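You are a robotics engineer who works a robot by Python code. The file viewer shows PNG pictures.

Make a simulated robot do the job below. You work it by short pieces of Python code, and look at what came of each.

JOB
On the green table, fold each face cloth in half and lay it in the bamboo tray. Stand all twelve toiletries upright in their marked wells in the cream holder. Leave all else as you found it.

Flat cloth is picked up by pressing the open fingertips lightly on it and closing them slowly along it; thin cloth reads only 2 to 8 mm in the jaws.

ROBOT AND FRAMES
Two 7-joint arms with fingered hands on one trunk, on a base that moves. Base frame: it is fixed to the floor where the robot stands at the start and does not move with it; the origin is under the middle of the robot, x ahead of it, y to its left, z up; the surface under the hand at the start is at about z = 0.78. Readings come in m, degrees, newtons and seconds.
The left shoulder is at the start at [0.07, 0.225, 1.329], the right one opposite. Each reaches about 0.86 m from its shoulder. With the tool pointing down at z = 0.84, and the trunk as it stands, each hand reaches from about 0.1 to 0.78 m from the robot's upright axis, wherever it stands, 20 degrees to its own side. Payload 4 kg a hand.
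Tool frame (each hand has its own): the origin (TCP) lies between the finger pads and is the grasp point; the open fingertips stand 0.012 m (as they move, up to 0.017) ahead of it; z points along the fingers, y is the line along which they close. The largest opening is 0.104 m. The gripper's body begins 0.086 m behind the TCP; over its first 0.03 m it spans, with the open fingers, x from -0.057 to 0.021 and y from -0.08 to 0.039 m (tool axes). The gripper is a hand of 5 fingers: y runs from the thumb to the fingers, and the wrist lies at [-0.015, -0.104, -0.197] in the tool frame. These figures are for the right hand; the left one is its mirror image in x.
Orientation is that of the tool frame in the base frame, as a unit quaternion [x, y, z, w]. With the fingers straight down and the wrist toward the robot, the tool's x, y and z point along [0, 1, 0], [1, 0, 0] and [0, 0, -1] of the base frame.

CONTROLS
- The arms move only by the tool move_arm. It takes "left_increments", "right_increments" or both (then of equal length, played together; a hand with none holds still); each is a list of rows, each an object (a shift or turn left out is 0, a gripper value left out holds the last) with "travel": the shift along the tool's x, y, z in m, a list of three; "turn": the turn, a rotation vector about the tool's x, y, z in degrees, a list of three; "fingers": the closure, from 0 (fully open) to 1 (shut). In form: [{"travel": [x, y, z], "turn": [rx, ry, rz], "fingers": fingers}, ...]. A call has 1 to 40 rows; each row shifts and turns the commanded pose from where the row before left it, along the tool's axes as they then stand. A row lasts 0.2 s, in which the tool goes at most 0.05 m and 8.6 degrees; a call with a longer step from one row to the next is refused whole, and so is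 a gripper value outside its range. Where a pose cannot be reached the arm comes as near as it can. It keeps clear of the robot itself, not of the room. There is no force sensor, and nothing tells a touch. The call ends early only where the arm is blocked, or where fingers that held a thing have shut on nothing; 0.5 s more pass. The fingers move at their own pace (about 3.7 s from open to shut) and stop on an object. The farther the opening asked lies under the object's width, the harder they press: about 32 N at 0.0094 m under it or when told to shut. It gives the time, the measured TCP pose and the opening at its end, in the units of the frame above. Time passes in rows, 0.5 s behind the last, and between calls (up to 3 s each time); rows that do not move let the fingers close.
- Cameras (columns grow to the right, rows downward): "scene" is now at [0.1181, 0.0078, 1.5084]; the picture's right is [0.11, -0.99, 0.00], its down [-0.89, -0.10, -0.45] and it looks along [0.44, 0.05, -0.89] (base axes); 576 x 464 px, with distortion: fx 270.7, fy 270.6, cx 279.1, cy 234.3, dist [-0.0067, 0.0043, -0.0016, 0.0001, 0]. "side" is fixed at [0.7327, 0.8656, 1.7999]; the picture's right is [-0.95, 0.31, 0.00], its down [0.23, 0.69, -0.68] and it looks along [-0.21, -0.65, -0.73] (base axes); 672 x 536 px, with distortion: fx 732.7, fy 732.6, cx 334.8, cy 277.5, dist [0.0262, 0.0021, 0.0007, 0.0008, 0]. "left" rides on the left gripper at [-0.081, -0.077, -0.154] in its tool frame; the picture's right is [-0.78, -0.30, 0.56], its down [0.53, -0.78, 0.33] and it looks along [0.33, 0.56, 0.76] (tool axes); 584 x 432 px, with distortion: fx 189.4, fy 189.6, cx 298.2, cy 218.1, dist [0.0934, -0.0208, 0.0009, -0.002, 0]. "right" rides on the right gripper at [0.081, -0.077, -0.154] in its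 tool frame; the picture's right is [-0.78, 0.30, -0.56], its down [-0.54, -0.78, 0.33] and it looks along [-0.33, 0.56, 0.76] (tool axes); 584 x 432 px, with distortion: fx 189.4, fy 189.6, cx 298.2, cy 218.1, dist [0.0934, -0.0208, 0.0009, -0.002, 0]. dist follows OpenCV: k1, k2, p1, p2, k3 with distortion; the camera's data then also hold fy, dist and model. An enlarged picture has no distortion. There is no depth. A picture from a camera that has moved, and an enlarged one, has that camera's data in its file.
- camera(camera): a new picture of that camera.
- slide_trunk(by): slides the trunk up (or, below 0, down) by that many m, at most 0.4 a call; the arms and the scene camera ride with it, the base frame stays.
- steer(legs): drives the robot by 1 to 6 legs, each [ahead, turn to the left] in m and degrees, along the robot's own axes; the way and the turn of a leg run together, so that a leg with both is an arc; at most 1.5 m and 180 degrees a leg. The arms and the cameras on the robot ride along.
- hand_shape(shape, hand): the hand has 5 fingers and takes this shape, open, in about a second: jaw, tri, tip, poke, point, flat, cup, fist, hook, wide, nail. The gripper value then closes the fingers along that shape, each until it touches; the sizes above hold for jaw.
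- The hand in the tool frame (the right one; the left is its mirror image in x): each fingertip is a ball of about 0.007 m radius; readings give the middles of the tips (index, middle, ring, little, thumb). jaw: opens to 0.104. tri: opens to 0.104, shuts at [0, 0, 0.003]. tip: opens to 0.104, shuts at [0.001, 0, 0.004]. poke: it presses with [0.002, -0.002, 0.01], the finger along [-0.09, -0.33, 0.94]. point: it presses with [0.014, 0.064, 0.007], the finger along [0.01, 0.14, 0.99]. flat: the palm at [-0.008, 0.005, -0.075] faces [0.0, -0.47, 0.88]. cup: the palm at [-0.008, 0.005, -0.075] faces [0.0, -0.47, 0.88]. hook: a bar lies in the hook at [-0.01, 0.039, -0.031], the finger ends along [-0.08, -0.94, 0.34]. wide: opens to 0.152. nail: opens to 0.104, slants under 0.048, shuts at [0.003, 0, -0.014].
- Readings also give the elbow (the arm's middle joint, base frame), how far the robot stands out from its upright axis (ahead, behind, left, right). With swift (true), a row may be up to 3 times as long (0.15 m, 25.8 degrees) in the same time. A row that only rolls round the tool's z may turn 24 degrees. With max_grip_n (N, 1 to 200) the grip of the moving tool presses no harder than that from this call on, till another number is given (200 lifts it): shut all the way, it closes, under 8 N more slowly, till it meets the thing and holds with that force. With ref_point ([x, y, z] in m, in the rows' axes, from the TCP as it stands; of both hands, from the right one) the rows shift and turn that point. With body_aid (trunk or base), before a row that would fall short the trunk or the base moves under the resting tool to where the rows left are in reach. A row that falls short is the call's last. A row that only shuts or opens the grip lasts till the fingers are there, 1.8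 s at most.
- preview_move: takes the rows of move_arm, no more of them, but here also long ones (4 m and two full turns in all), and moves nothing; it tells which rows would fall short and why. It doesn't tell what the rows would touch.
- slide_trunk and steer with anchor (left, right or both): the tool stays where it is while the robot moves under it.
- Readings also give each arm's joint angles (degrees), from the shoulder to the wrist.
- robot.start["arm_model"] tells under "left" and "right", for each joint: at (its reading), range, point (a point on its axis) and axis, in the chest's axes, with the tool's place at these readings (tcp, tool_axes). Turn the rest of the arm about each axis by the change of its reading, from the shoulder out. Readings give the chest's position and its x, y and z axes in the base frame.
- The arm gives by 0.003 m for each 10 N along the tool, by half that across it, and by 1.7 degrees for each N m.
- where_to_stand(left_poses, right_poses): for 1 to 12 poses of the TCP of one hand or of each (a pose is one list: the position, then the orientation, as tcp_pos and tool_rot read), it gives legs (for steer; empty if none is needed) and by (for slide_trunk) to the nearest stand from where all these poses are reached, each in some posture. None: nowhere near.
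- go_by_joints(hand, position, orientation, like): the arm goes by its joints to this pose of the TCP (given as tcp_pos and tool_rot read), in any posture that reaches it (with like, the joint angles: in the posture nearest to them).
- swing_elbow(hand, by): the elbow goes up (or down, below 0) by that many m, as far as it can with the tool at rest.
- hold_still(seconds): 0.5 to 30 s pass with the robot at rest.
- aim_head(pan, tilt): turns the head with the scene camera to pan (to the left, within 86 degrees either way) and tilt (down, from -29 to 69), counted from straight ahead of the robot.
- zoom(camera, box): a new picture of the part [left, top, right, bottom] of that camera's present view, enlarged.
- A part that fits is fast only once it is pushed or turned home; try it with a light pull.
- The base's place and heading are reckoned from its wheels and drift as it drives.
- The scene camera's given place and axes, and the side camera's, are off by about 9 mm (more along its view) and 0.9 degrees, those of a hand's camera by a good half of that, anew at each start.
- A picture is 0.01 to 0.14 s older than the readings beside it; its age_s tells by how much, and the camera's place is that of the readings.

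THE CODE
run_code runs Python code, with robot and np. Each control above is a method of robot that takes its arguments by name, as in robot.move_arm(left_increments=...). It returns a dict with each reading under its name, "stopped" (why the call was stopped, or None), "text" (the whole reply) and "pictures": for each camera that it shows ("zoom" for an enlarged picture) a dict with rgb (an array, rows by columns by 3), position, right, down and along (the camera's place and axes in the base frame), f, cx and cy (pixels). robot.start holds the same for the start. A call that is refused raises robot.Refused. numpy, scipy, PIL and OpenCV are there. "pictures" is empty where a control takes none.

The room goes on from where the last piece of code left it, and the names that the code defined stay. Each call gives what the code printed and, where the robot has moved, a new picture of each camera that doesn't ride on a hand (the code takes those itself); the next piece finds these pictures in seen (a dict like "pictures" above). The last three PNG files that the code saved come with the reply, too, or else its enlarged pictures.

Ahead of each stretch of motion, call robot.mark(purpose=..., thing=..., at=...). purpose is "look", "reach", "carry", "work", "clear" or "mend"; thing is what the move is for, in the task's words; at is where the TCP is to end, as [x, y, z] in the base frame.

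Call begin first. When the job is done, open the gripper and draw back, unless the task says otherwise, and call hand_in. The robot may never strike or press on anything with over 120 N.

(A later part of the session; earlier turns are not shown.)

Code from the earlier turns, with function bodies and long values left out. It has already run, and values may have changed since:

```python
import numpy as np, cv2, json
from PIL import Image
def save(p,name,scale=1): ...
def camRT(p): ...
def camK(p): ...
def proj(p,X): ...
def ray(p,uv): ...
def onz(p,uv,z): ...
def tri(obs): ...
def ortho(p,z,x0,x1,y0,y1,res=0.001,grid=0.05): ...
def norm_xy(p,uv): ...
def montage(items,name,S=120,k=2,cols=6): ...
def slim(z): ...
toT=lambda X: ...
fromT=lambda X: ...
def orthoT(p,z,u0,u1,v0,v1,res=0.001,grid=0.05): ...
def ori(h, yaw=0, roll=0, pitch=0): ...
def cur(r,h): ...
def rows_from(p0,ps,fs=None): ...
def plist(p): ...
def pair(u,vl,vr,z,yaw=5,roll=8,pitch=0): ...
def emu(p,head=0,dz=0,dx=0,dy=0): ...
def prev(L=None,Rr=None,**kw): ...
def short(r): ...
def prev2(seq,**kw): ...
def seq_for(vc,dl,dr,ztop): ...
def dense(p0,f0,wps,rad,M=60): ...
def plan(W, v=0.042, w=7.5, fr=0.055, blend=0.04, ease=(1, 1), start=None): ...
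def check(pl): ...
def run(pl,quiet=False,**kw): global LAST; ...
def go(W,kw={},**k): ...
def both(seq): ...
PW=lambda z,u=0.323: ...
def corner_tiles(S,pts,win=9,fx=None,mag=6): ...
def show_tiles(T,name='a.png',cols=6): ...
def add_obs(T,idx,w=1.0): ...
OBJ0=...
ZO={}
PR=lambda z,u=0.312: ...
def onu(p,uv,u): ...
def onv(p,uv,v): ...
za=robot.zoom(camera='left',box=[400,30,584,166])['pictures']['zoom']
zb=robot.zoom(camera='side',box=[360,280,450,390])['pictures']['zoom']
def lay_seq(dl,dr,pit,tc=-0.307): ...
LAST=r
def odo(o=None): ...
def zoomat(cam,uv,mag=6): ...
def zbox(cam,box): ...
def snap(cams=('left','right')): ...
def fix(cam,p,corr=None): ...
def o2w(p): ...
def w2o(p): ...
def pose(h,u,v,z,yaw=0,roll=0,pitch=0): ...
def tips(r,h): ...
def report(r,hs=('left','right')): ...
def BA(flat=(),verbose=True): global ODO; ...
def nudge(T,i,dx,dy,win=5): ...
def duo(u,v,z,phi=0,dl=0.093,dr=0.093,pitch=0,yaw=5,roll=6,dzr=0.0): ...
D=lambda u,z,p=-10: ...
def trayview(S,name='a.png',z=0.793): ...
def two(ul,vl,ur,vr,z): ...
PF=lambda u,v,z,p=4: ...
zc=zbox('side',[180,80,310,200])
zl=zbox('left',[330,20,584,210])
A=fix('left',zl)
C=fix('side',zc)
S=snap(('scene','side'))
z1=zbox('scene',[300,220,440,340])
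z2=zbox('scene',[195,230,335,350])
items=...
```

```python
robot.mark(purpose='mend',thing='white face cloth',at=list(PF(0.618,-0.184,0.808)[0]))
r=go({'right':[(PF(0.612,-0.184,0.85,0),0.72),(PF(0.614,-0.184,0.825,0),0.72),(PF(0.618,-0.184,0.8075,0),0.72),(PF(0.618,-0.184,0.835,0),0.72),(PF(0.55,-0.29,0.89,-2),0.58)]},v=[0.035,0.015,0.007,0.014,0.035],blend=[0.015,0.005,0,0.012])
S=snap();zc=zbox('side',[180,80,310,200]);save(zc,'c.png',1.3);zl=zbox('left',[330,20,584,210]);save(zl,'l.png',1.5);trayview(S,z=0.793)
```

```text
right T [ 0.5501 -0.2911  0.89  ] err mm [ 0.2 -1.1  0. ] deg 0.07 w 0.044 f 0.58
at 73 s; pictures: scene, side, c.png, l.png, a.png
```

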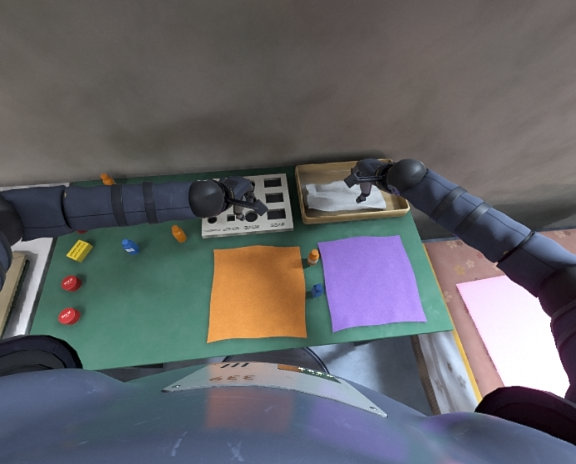

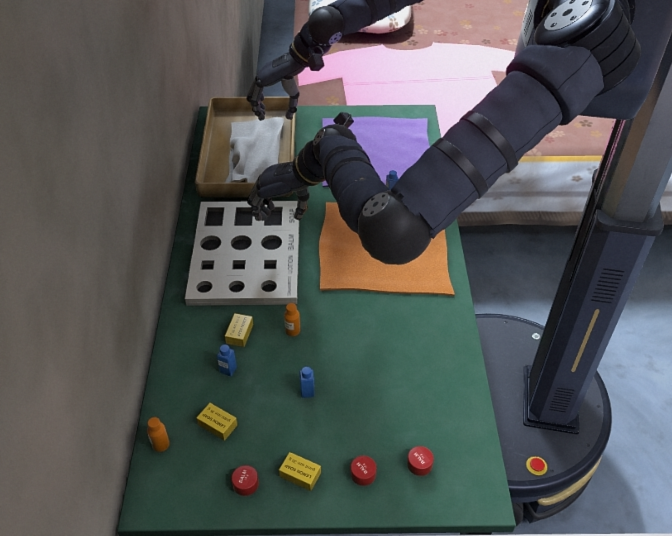

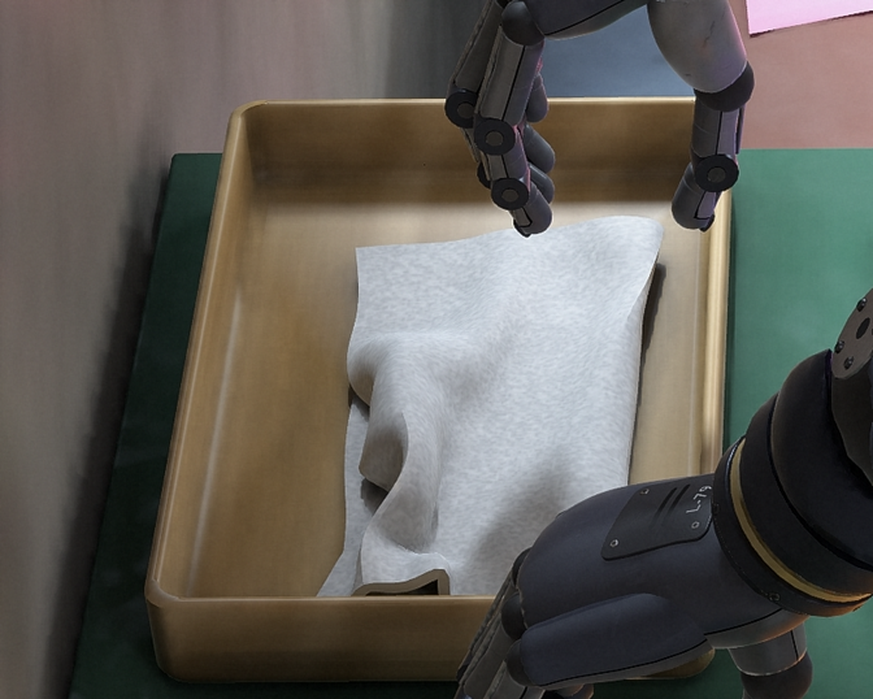

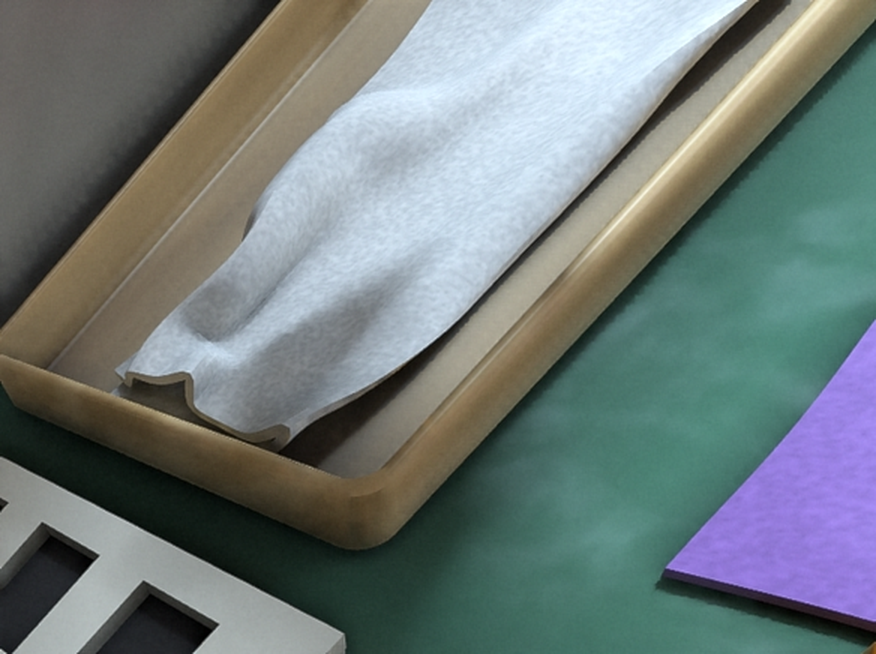

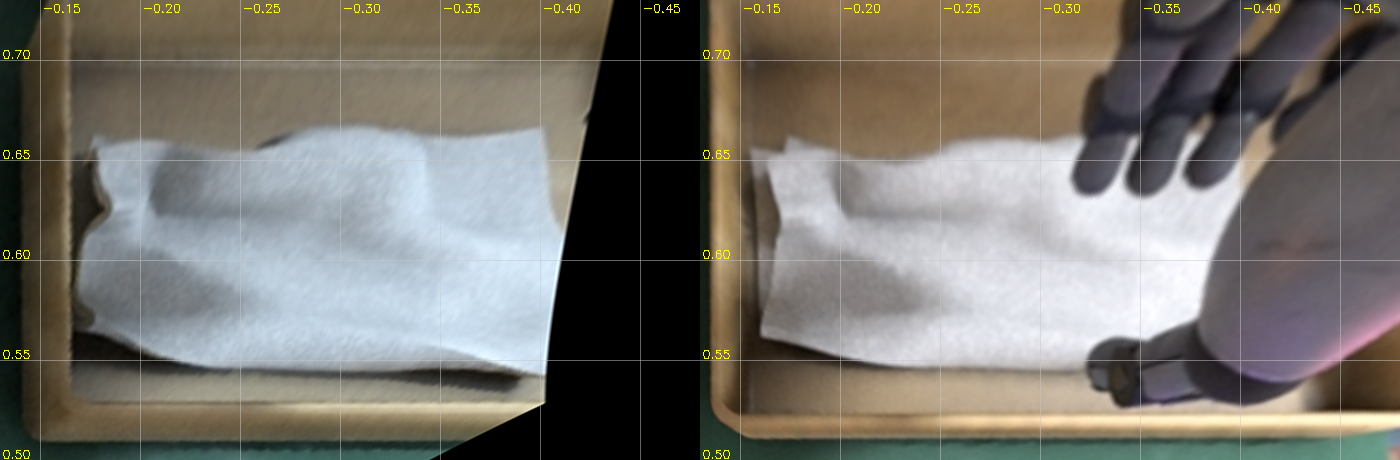

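```python
PP=lambda z,ul=0.332,ur=0.331:(pose('left',ul,-0.232,z,-8,5,-2.3),pose('right',ur,-0.405,z,8,5,-2.3))
robot.mark(purpose='reach',thing='purple face cloth',at=list(PP(0.792)[0][0]))
W={'left':[(pose('left',0.40,-0.17,0.905,-14,4,-2),0.56),(pose('left',0.335,-0.235,0.885,-8,5,-2.3),0.56),(PP(0.83)[0],0.56)],
   'right':[(pose('right',0.41,-0.40,0.89,6,4,-2),0.56),(pose('right',0.335,-0.41,0.87,8,5,-2.3),0.56),(PP(0.83)[1],0.56)]}
r=go(W,v=[0.042,0.035,0.022],blend=[0.04,0.02])
S=snap();save(S['left'],'l.png',1.4)
Image.fromarray(np.hstack([orthoT(fix(c,S[c]),0.786,0.17,0.48,-0.45,-0.12,res=0.0006,grid=0.025) for c in('left','right')])).save('a.png')
zc=zbox('side',[300,80,460,220]);save(zc,'c.png',1.3)
```

```text
left T [ 0.3326 -0.2329  0.8298] err mm [ 0.6 -0.9 -0.2] deg 0.30 w 0.0436 f 0.56
right T [ 0.331  -0.4064  0.8303] err mm [ 0.  -1.4  0.3] deg 0.19 w 0.0456 f 0.56
at 76 s; pictures: scene, side, l.png, a.png, c.png
```

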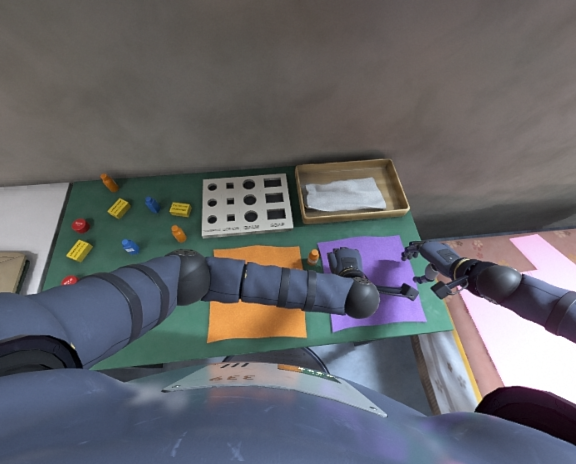

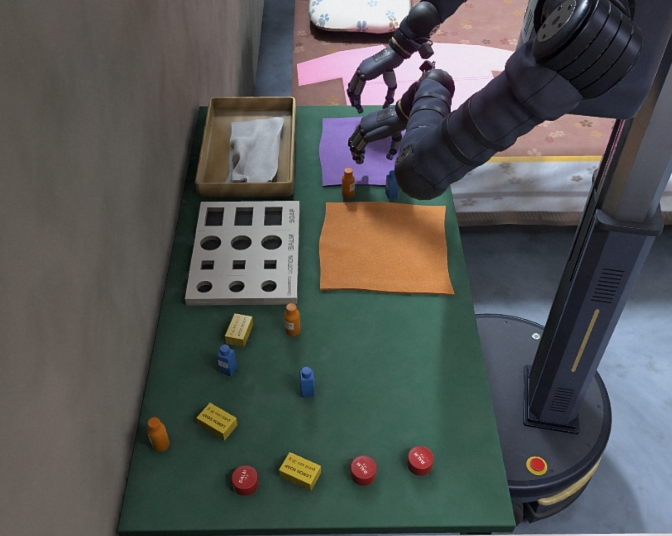

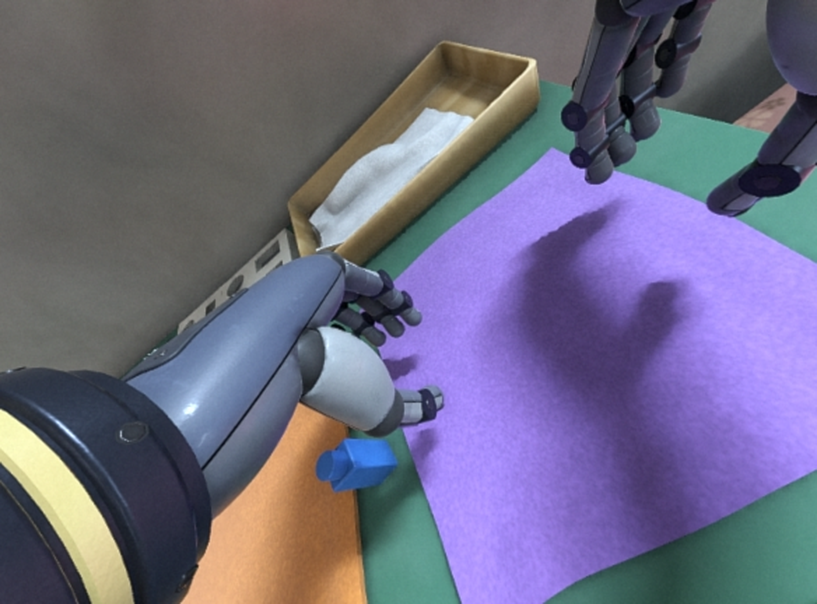

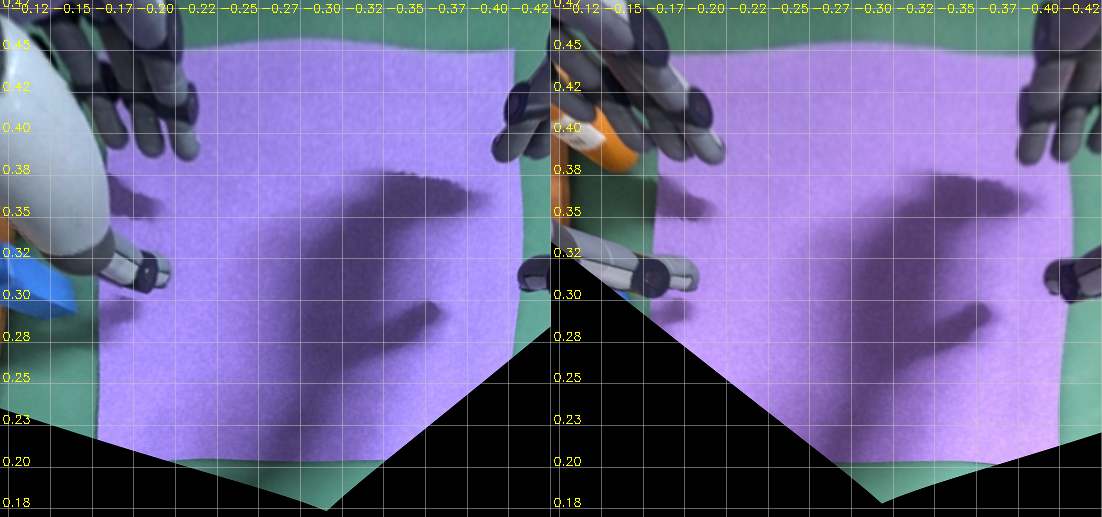

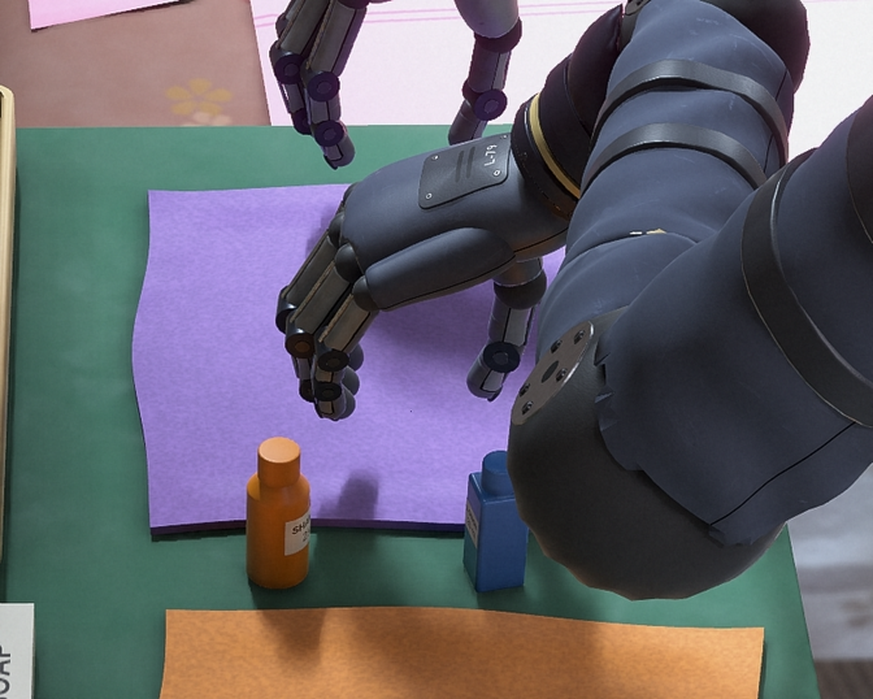

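```python
robot.mark(purpose='work',thing='purple face cloth',at=list(PP(0.792)[0][0]))
r=go(both([(PP(0.802),0.56),(PP(0.7921),0.56),(PP(0.7921),0.565),(PP(0.7918),1.0)]),v=[0.02,0.005,0.005,0.005],fr=0.03,blend=[0.003,0,0],ease=(1,0))
for h in('left','right'): print(np.round(toT(tips(r,h))-[0,0,0.007],4).tolist())
S=snap()
Image.fromarray(np.hstack([orthoT(fix(c,S[c]),0.786,0.17,0.48,-0.45,-0.12,res=0.0006,grid=0.025) for c in('left','right')])).save('a.png')
za=zbox('left',[400,50,584,186]);zb=zbox('right',[0,60,184,196]);Image.fromarray(np.hstack([za['rgb'],zb['rgb']]).astype(np.uint8)).save('b.png')
zc=zbox('side',[300,80,460,220]);save(zc,'c.png',1.3)
```

```text
left T [ 0.3323 -0.2353  0.7948] err mm [ 0.3 -3.3  3. ] deg 0.44 w 0.002 f 1.00
right T [ 0.3328 -0.4056  0.7955] err mm [ 1.8 -0.6  3.7] deg 0.32 w 0.0 f 1.00
STOPPED stopped in row 19 (right hand): the held thing left the tool; the commanded pose is now the measured one
time: 82.9
left_tcp_pos: [0.2506, -0.3223, 0.7948]
left_tool_rot: [0.843, 0.535, -0.029, 0.042]
left_gripper_width: 0.002
left_shape: jaw
left_fingertips: [[-0.007, 0.0096, 0.0043], [0.012, 0.0077, 0.002], [0.0269, 0.0037, 0.0011], [0.0427, 0.0054, -0.0124], [-0.0004, -0.0008, 0.0001]]
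left_joint angles: [30.5, -7.1, -92.1, 74.1, -9.1, -79.2, 99.0]
left_elbow: [0.284, 0.035, 1.049]
right_tcp_pos: [0.2015, -0.4854, 0.7955]
right_tool_rot: [0.757, 0.651, 0.047, -0.011]
right_gripper_width: 0.0
right_shape: jaw
right_fingertips: [[0.0072, 0.0012, 0.0034], [-0.0103, 0.0005, 0.0039], [-0.028, -0.0005, 0.0], [-0.0432, 0.001, -0.0125], [-0.001, 0.0131, -0.003]]
right_joint angles: [12.9, 67.3, -61.6, 97.0, 24.3, -13.1, 44.2]
right_elbow: [-0.147, -0.514, 1.191]
left joints allow a turn about the tool's z of: [100.0, 0.0]
right joints allow a turn about the tool's z of: [160.0, 0.0]
trunk travel left (down, up): [-0.824, 0.116]
robot x, y, heading: [0.0, 0.0027, -28.0]
stands out: [0.45, 0.27, 0.31, 0.6]
chest position: [-0.0001, -0.0002, 1.3291]
chest axes: [[0.8825, -0.4703, 0.0], [0.4703, 0.8825, 0.0002], [-0.0001, -0.0002, 1.0]]
head pan, tilt: [6.4, 63.4]
stopped in row 19 (right hand): the held thing left the tool; the commanded pose is now the measured one
Traceback (most recent call last):
  File "code51", line 3, in <module>
    r=go(both([(PP(0.802),0.56),(PP(0.7921),0.56),(PP(0.7921),0.565),(PP(0.7918),1.0)]),v=[0.02,0.005,0.005,0.005],fr=0.03,blend=[0.003,0,0],ease=(1,0))
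  File "code13", line 74, in go
    return run(pl,**kw)
  File "code13", line 68, in run
    raise RuntimeError('stopped')
RuntimeError: stopped
at 83 s; pictures: scene, side
```

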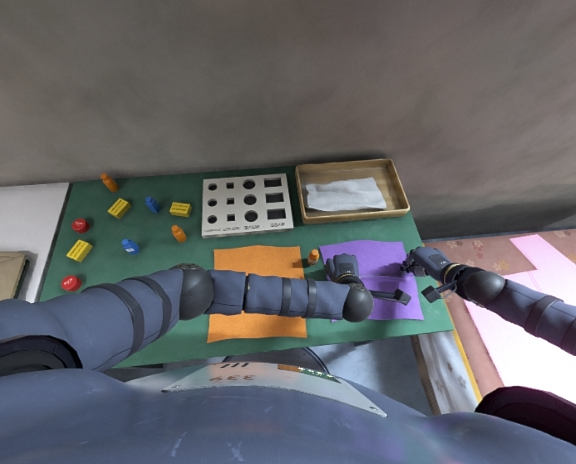

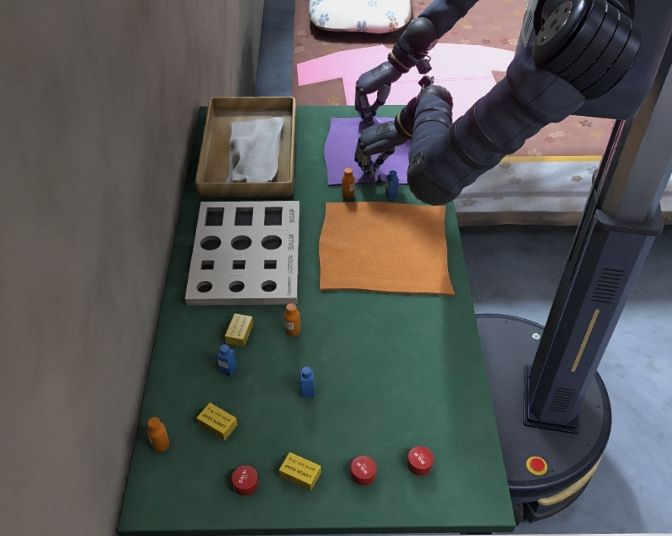

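```python
r=LAST
for h in('left','right'): print(np.round(toT(tips(r,h))-[0,0,0.007],4).tolist())
def pinchview(v0,v1,box):
    S=snap()
    Image.fromarray(np.hstack([orthoT(fix(c,S[c]),0.786,0.17,0.48,v0,v1,res=0.0006,grid=0.025) for c in('left','right')])).save('a.png')
    za=zbox('left',[400,50,584,186]);zb=zbox('right',[0,60,184,196]);Image.fromarray(np.hstack([za['rgb'],zb['rgb']]).astype(np.uint8)).save('b.png')
    zc=zbox('side',box);save(zc,'c.png',1.3);return S,za,zb,zc
S,za,zb,zc=pinchview(-0.45,-0.12,[315,90,435,200])
```

```text
[[0.3409, -0.244, 0.7846], [0.3417, -0.2248, 0.785], [0.3399, -0.2094, 0.7843], [0.3435, -0.1928, 0.7963], [0.3315, -0.2356, 0.7877]]
[[0.333, -0.398, 0.7858], [0.3349, -0.4154, 0.7838], [0.3363, -0.4333, 0.7861], [0.3396, -0.4492, 0.7973], [0.3458, -0.405, 0.792]]
at 86 s; pictures: a.png, b.png, c.png
```

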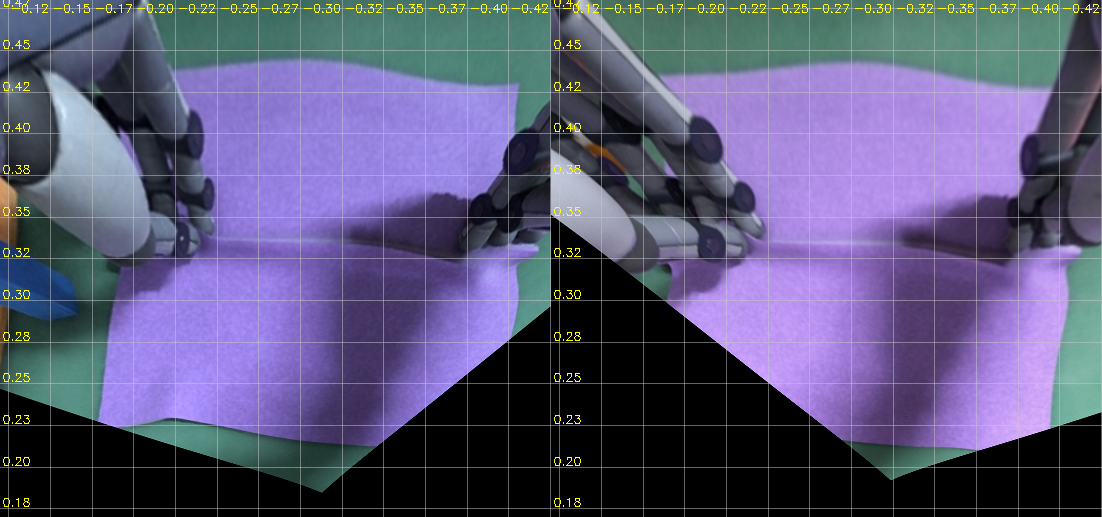

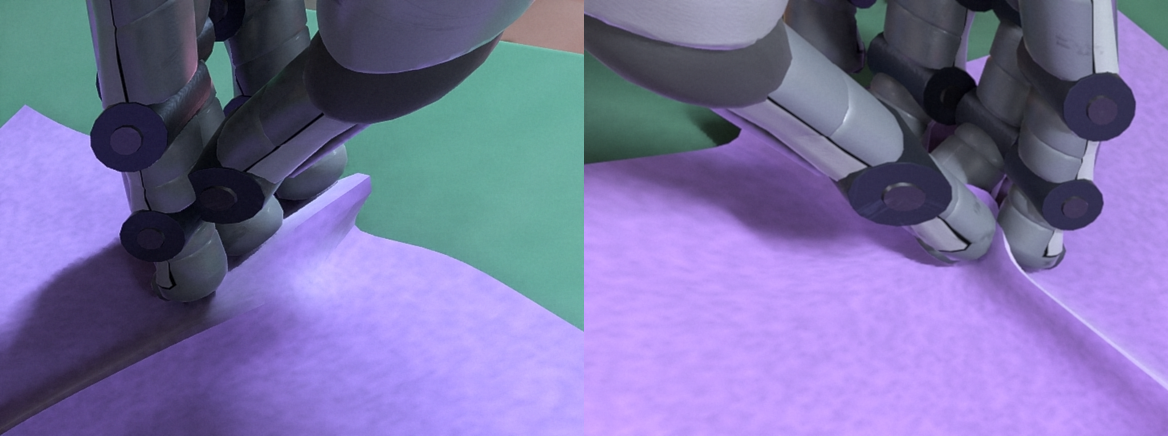

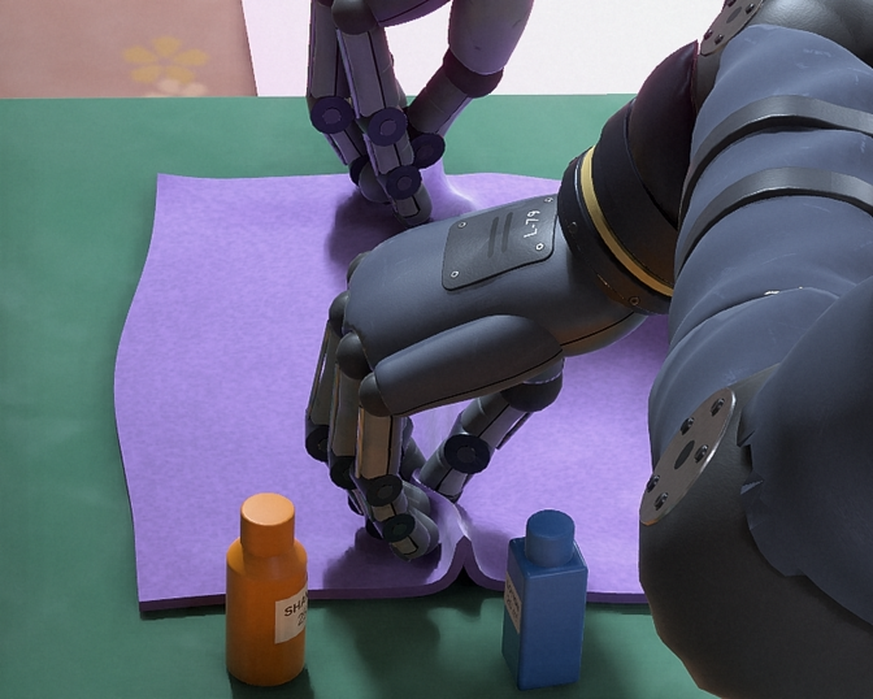

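```python
PQ=lambda z,u=0.324:pose('right',u,-0.404,z,7,4,-2.0)
robot.mark(purpose='mend',thing='purple face cloth',at=list(PQ(0.794)[0]))
r=go({'right':[(pose('right',0.332,-0.405,0.812,8,5,-2.3),0.9),(PQ(0.812),0.54),(PQ(0.7936),0.54),(PQ(0.7936),0.8)]},v=[0.01,0.01,0.007,0.005],fr=0.04,blend=0,ease=(0,0))
print(np.round(toT(tips(r,'right'))-[0,0,0.007],4).tolist())
S,za,zb,zc=pinchview(-0.45,-0.12,[315,90,435,200])
```

```text
right T [ 0.3241 -0.4045  0.7937] err mm [ 0.1 -0.5  0.1] deg 0.35 w 0.0164 f 0.80
[[0.3363, -0.3966, 0.7845], [0.3408, -0.4129, 0.7834], [0.3398, -0.4308, 0.784], [0.344, -0.4446, 0.7967], [0.3163, -0.4048, 0.7853]]
at 92 s; pictures: scene, side, a.png, b.png, c.png
```

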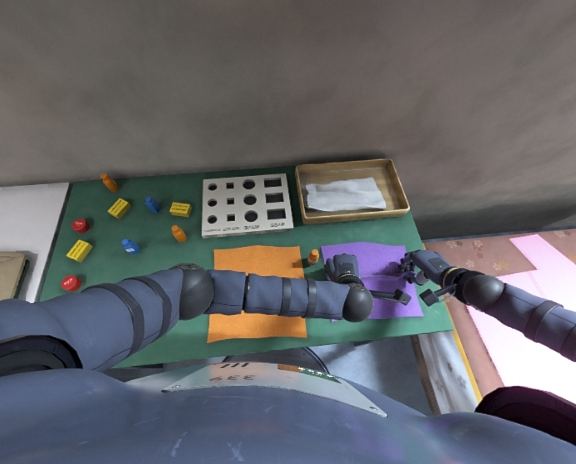

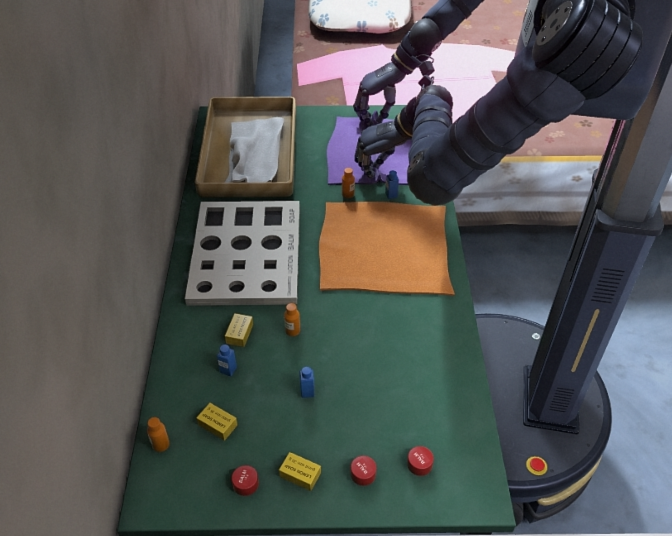

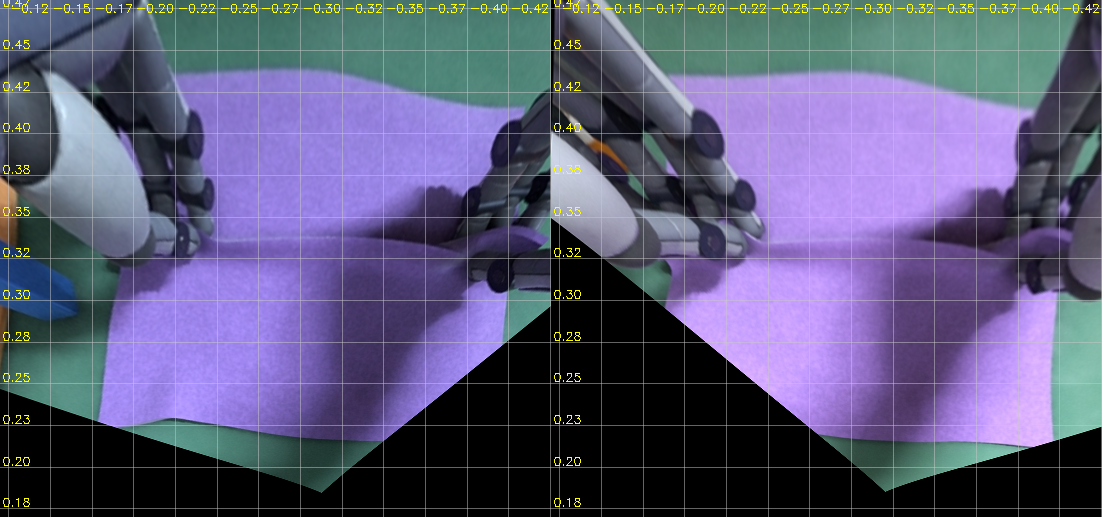

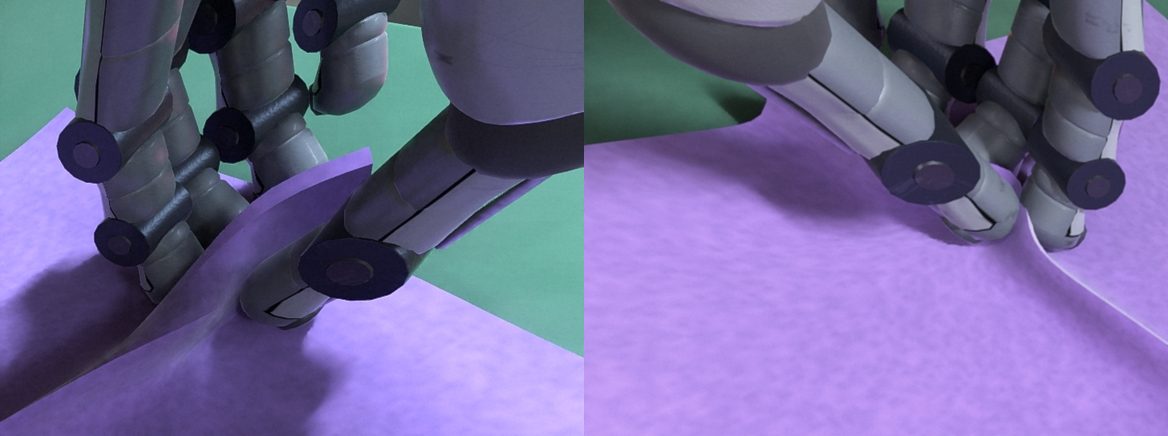

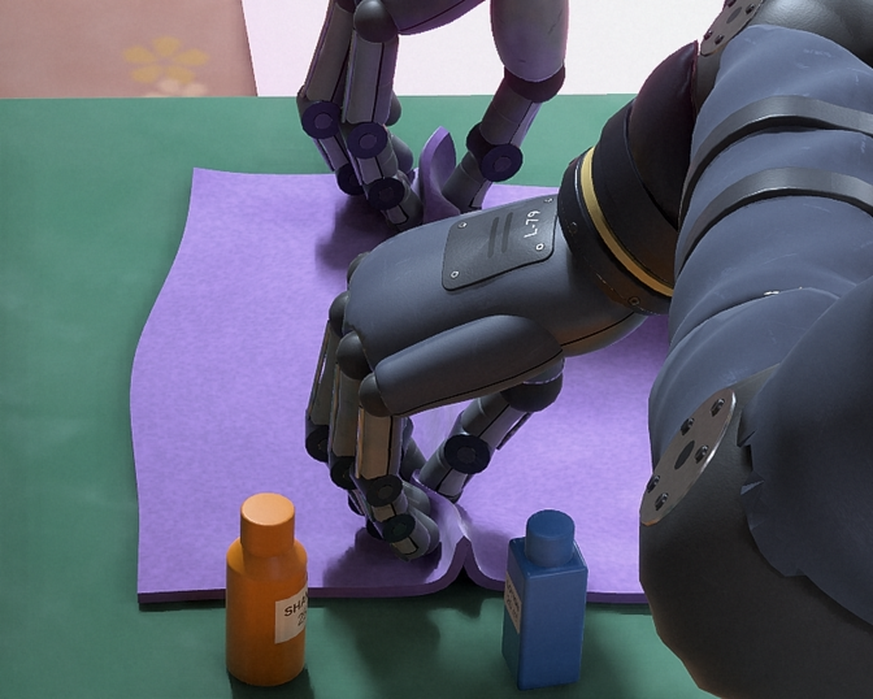

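```python
robot.mark(purpose='work',thing='purple face cloth',at=list(fromT([0.36,-0.234,0.94])))
r=go({'right':[(PQ(0.7945),1.0)]},v=0.005,fr=0.04,ease=(0,0))
print(np.round(toT(tips(r,'right'))-[0,0,0.007],4).tolist())
if r['right_gripper_width']>0.001:
    W={'left':[(pose('left',0.333,-0.235,0.83,-8,5,-2),None),(pose('left',0.36,-0.236,0.94,-7,6,-2),None)],'right':[(pose('right',0.329,-0.407,0.828,7,5,-2),None),(pose('right',0.36,-0.408,0.936,7,6,-2),None)]}
    r=go(W,v=[0.014,0.024])
S=snap();save(S['left'],'l.png',1.4);save(S['right'],'r.png',1.4)
zc=zbox('side',[280,30,460,200]);save(zc,'c.png',1.3)
```

```text
right T [ 0.3238 -0.4036  0.7943] err mm [-0.2  0.4 -0.2] deg 0.42 w 0.0052 f 1.00
[[0.3321, -0.3971, 0.7829], [0.3357, -0.4116, 0.7837], [0.3334, -0.4309, 0.7849], [0.337, -0.4465, 0.7969], [0.318, -0.4048, 0.7858]]
left T [ 0.3607 -0.2359  0.939 ] err mm [ 0.7  0.1 -1. ] deg 0.33 w 0.002 f 1.00
right T [ 0.3595 -0.4085  0.9348] err mm [-0.5 -0.5 -1.2] deg 0.30 w 0.0024 f 1.00
at 97 s; pictures: scene, side, l.png, r.png, c.png
```

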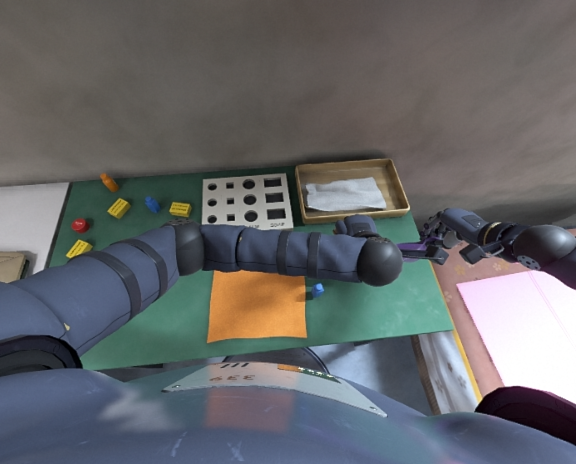

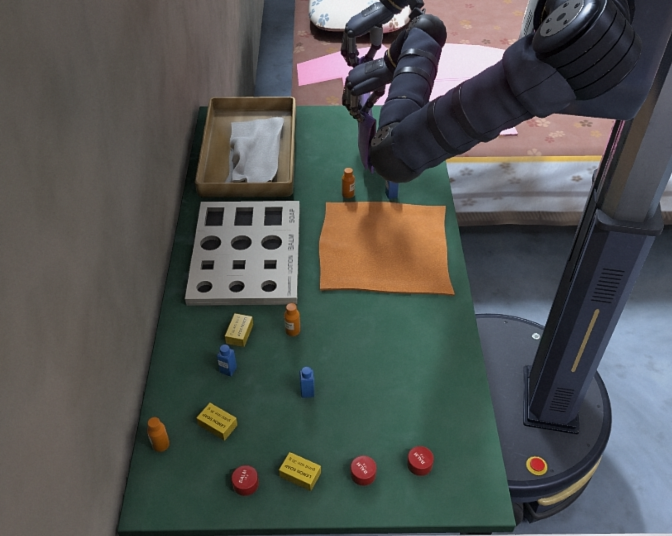

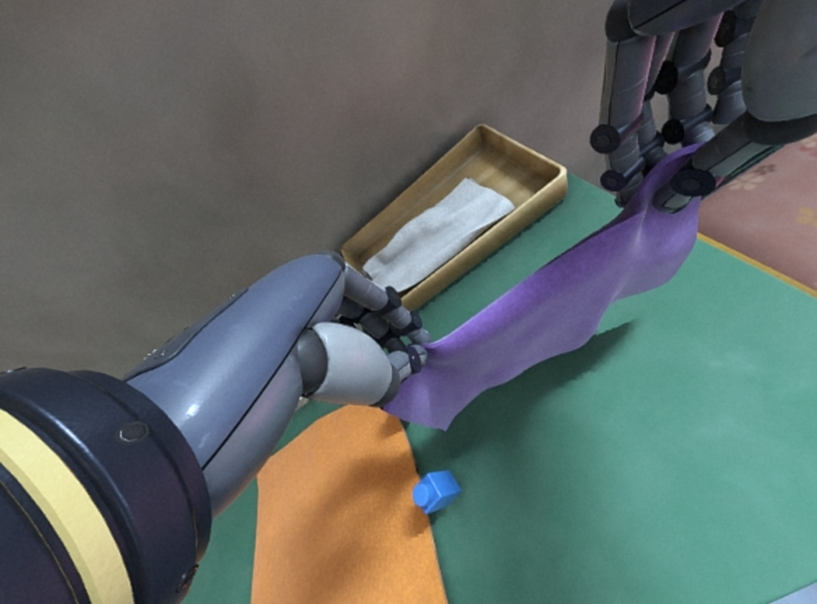

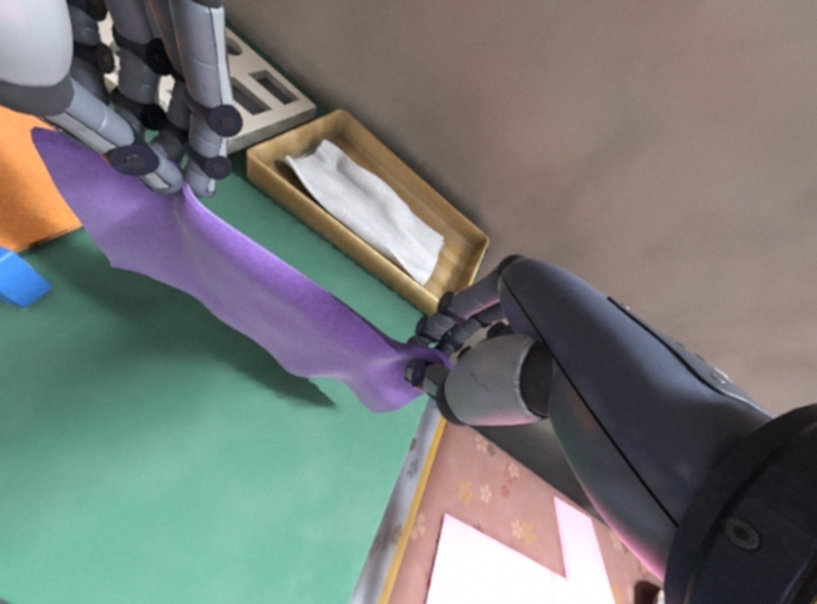

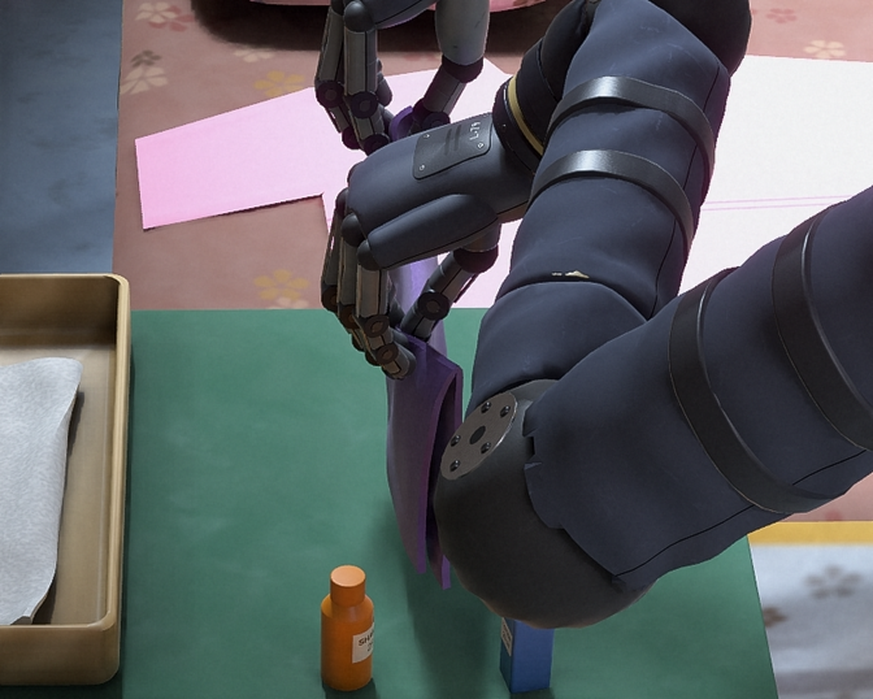

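```python
Lz=fix('left',S['left']);Rz=fix('right',S['right'])
for pl_,pr_ in [((446,431),(110,267)),((583,347),(287,377))]:
    X,e=tri([(Lz,np.array(pl_)/1.4),(Rz,np.array(pr_)/1.4)]);print(np.round(toT(X),3),np.round(e,4))
D=lambda u,z,p=-10,v=-0.289:duo(u,v,z,0,dl=0.066,dr=0.106,dzr=-0.003,pitch=p,yaw=7,roll=6)
robot.mark(purpose='carry',thing='purple face cloth',at=list(D(0.578,0.822)[0][0]))
r=go(both([(D(0.45,0.975,-4,-0.298),None),(D(0.67,0.975),None),(D(0.692,0.95),None),(D(0.692,0.928),None)]),v=[0.032,0.034,0.02,0.014],blend=[0.04,0.02,0.01])
S=snap();save(S['left'],'l.png',1.4);save(S['right'],'r.png',1.4)
zc=zbox('side',[150,40,350,220]);save(zc,'c.png',1.3)
```

```text
[ 0.339 -0.187  0.816] [0.0002 0.0002]
[ 0.335 -0.34   0.823] [0.0016 0.0016]
left T [ 0.6926 -0.2231  0.9268] err mm [ 0.6 -0.1 -1.2] deg 0.26 w 0.002 f 1.00
right T [ 0.692  -0.3951  0.9236] err mm [ 0.  -0.1 -1.4] deg 0.36 w 0.002 f 1.00
at 101 s; pictures: scene, side, l.png, r.png, c.png
```

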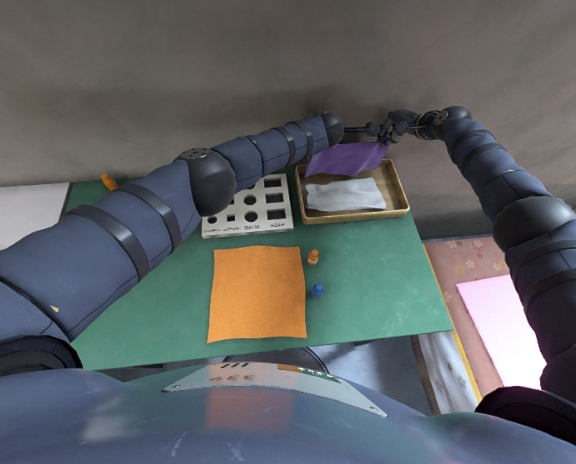

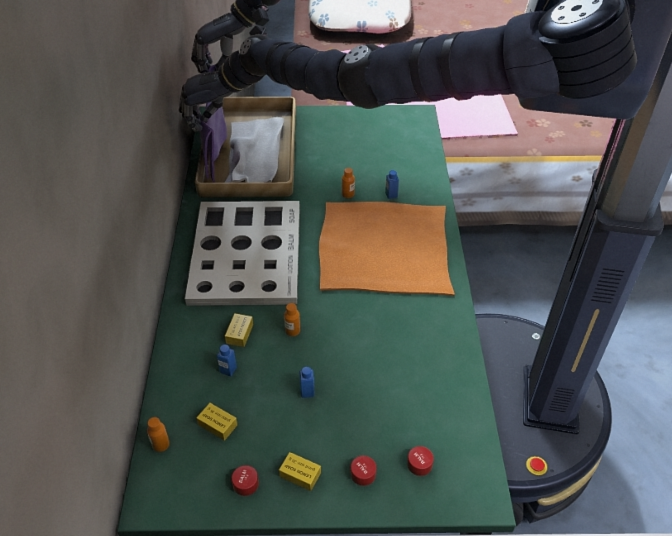

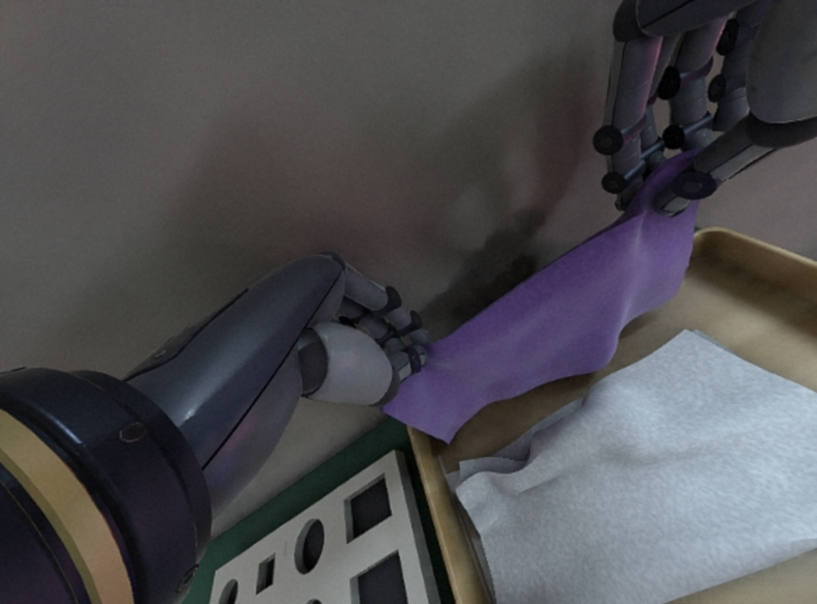

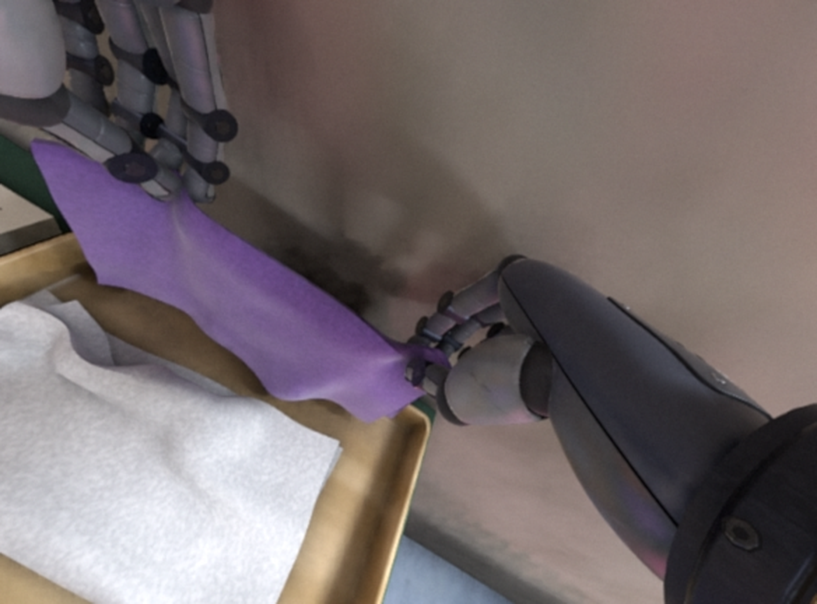

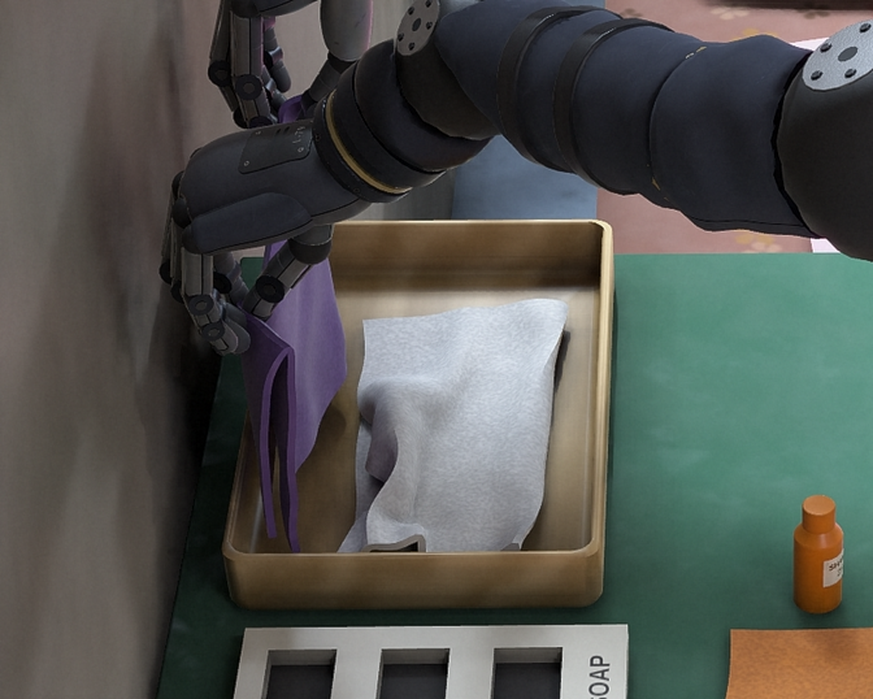

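```python
D=lambda u,z,p=-10,v=-0.291:duo(u,v,z,0,dl=0.066,dr=0.106,dzr=-0.002,pitch=p,yaw=7,roll=6)
r=go(both([(D(0.689,0.91),None),(D(0.66,0.893),None),(D(0.605,0.85,-9),None),(D(0.574,0.823,-8),None)]),v=0.014,blend=0.012)
S=snap();save(S['left'],'l.png',1.4);save(S['right'],'r.png',1.4)
zc=zbox('side',[170,60,330,210]);save(zc,'c.png',1.3)
```

```text
left T [ 0.5746 -0.2252  0.8227] err mm [ 0.6 -0.2 -0.3] deg 0.28 w 0.002 f 1.00
right T [ 0.574  -0.3977  0.8198] err mm [-0.  -0.7 -1.2] deg 0.09 w 0.002 f 1.00
at 104 s; pictures: scene, side, l.png, r.png, c.png
```

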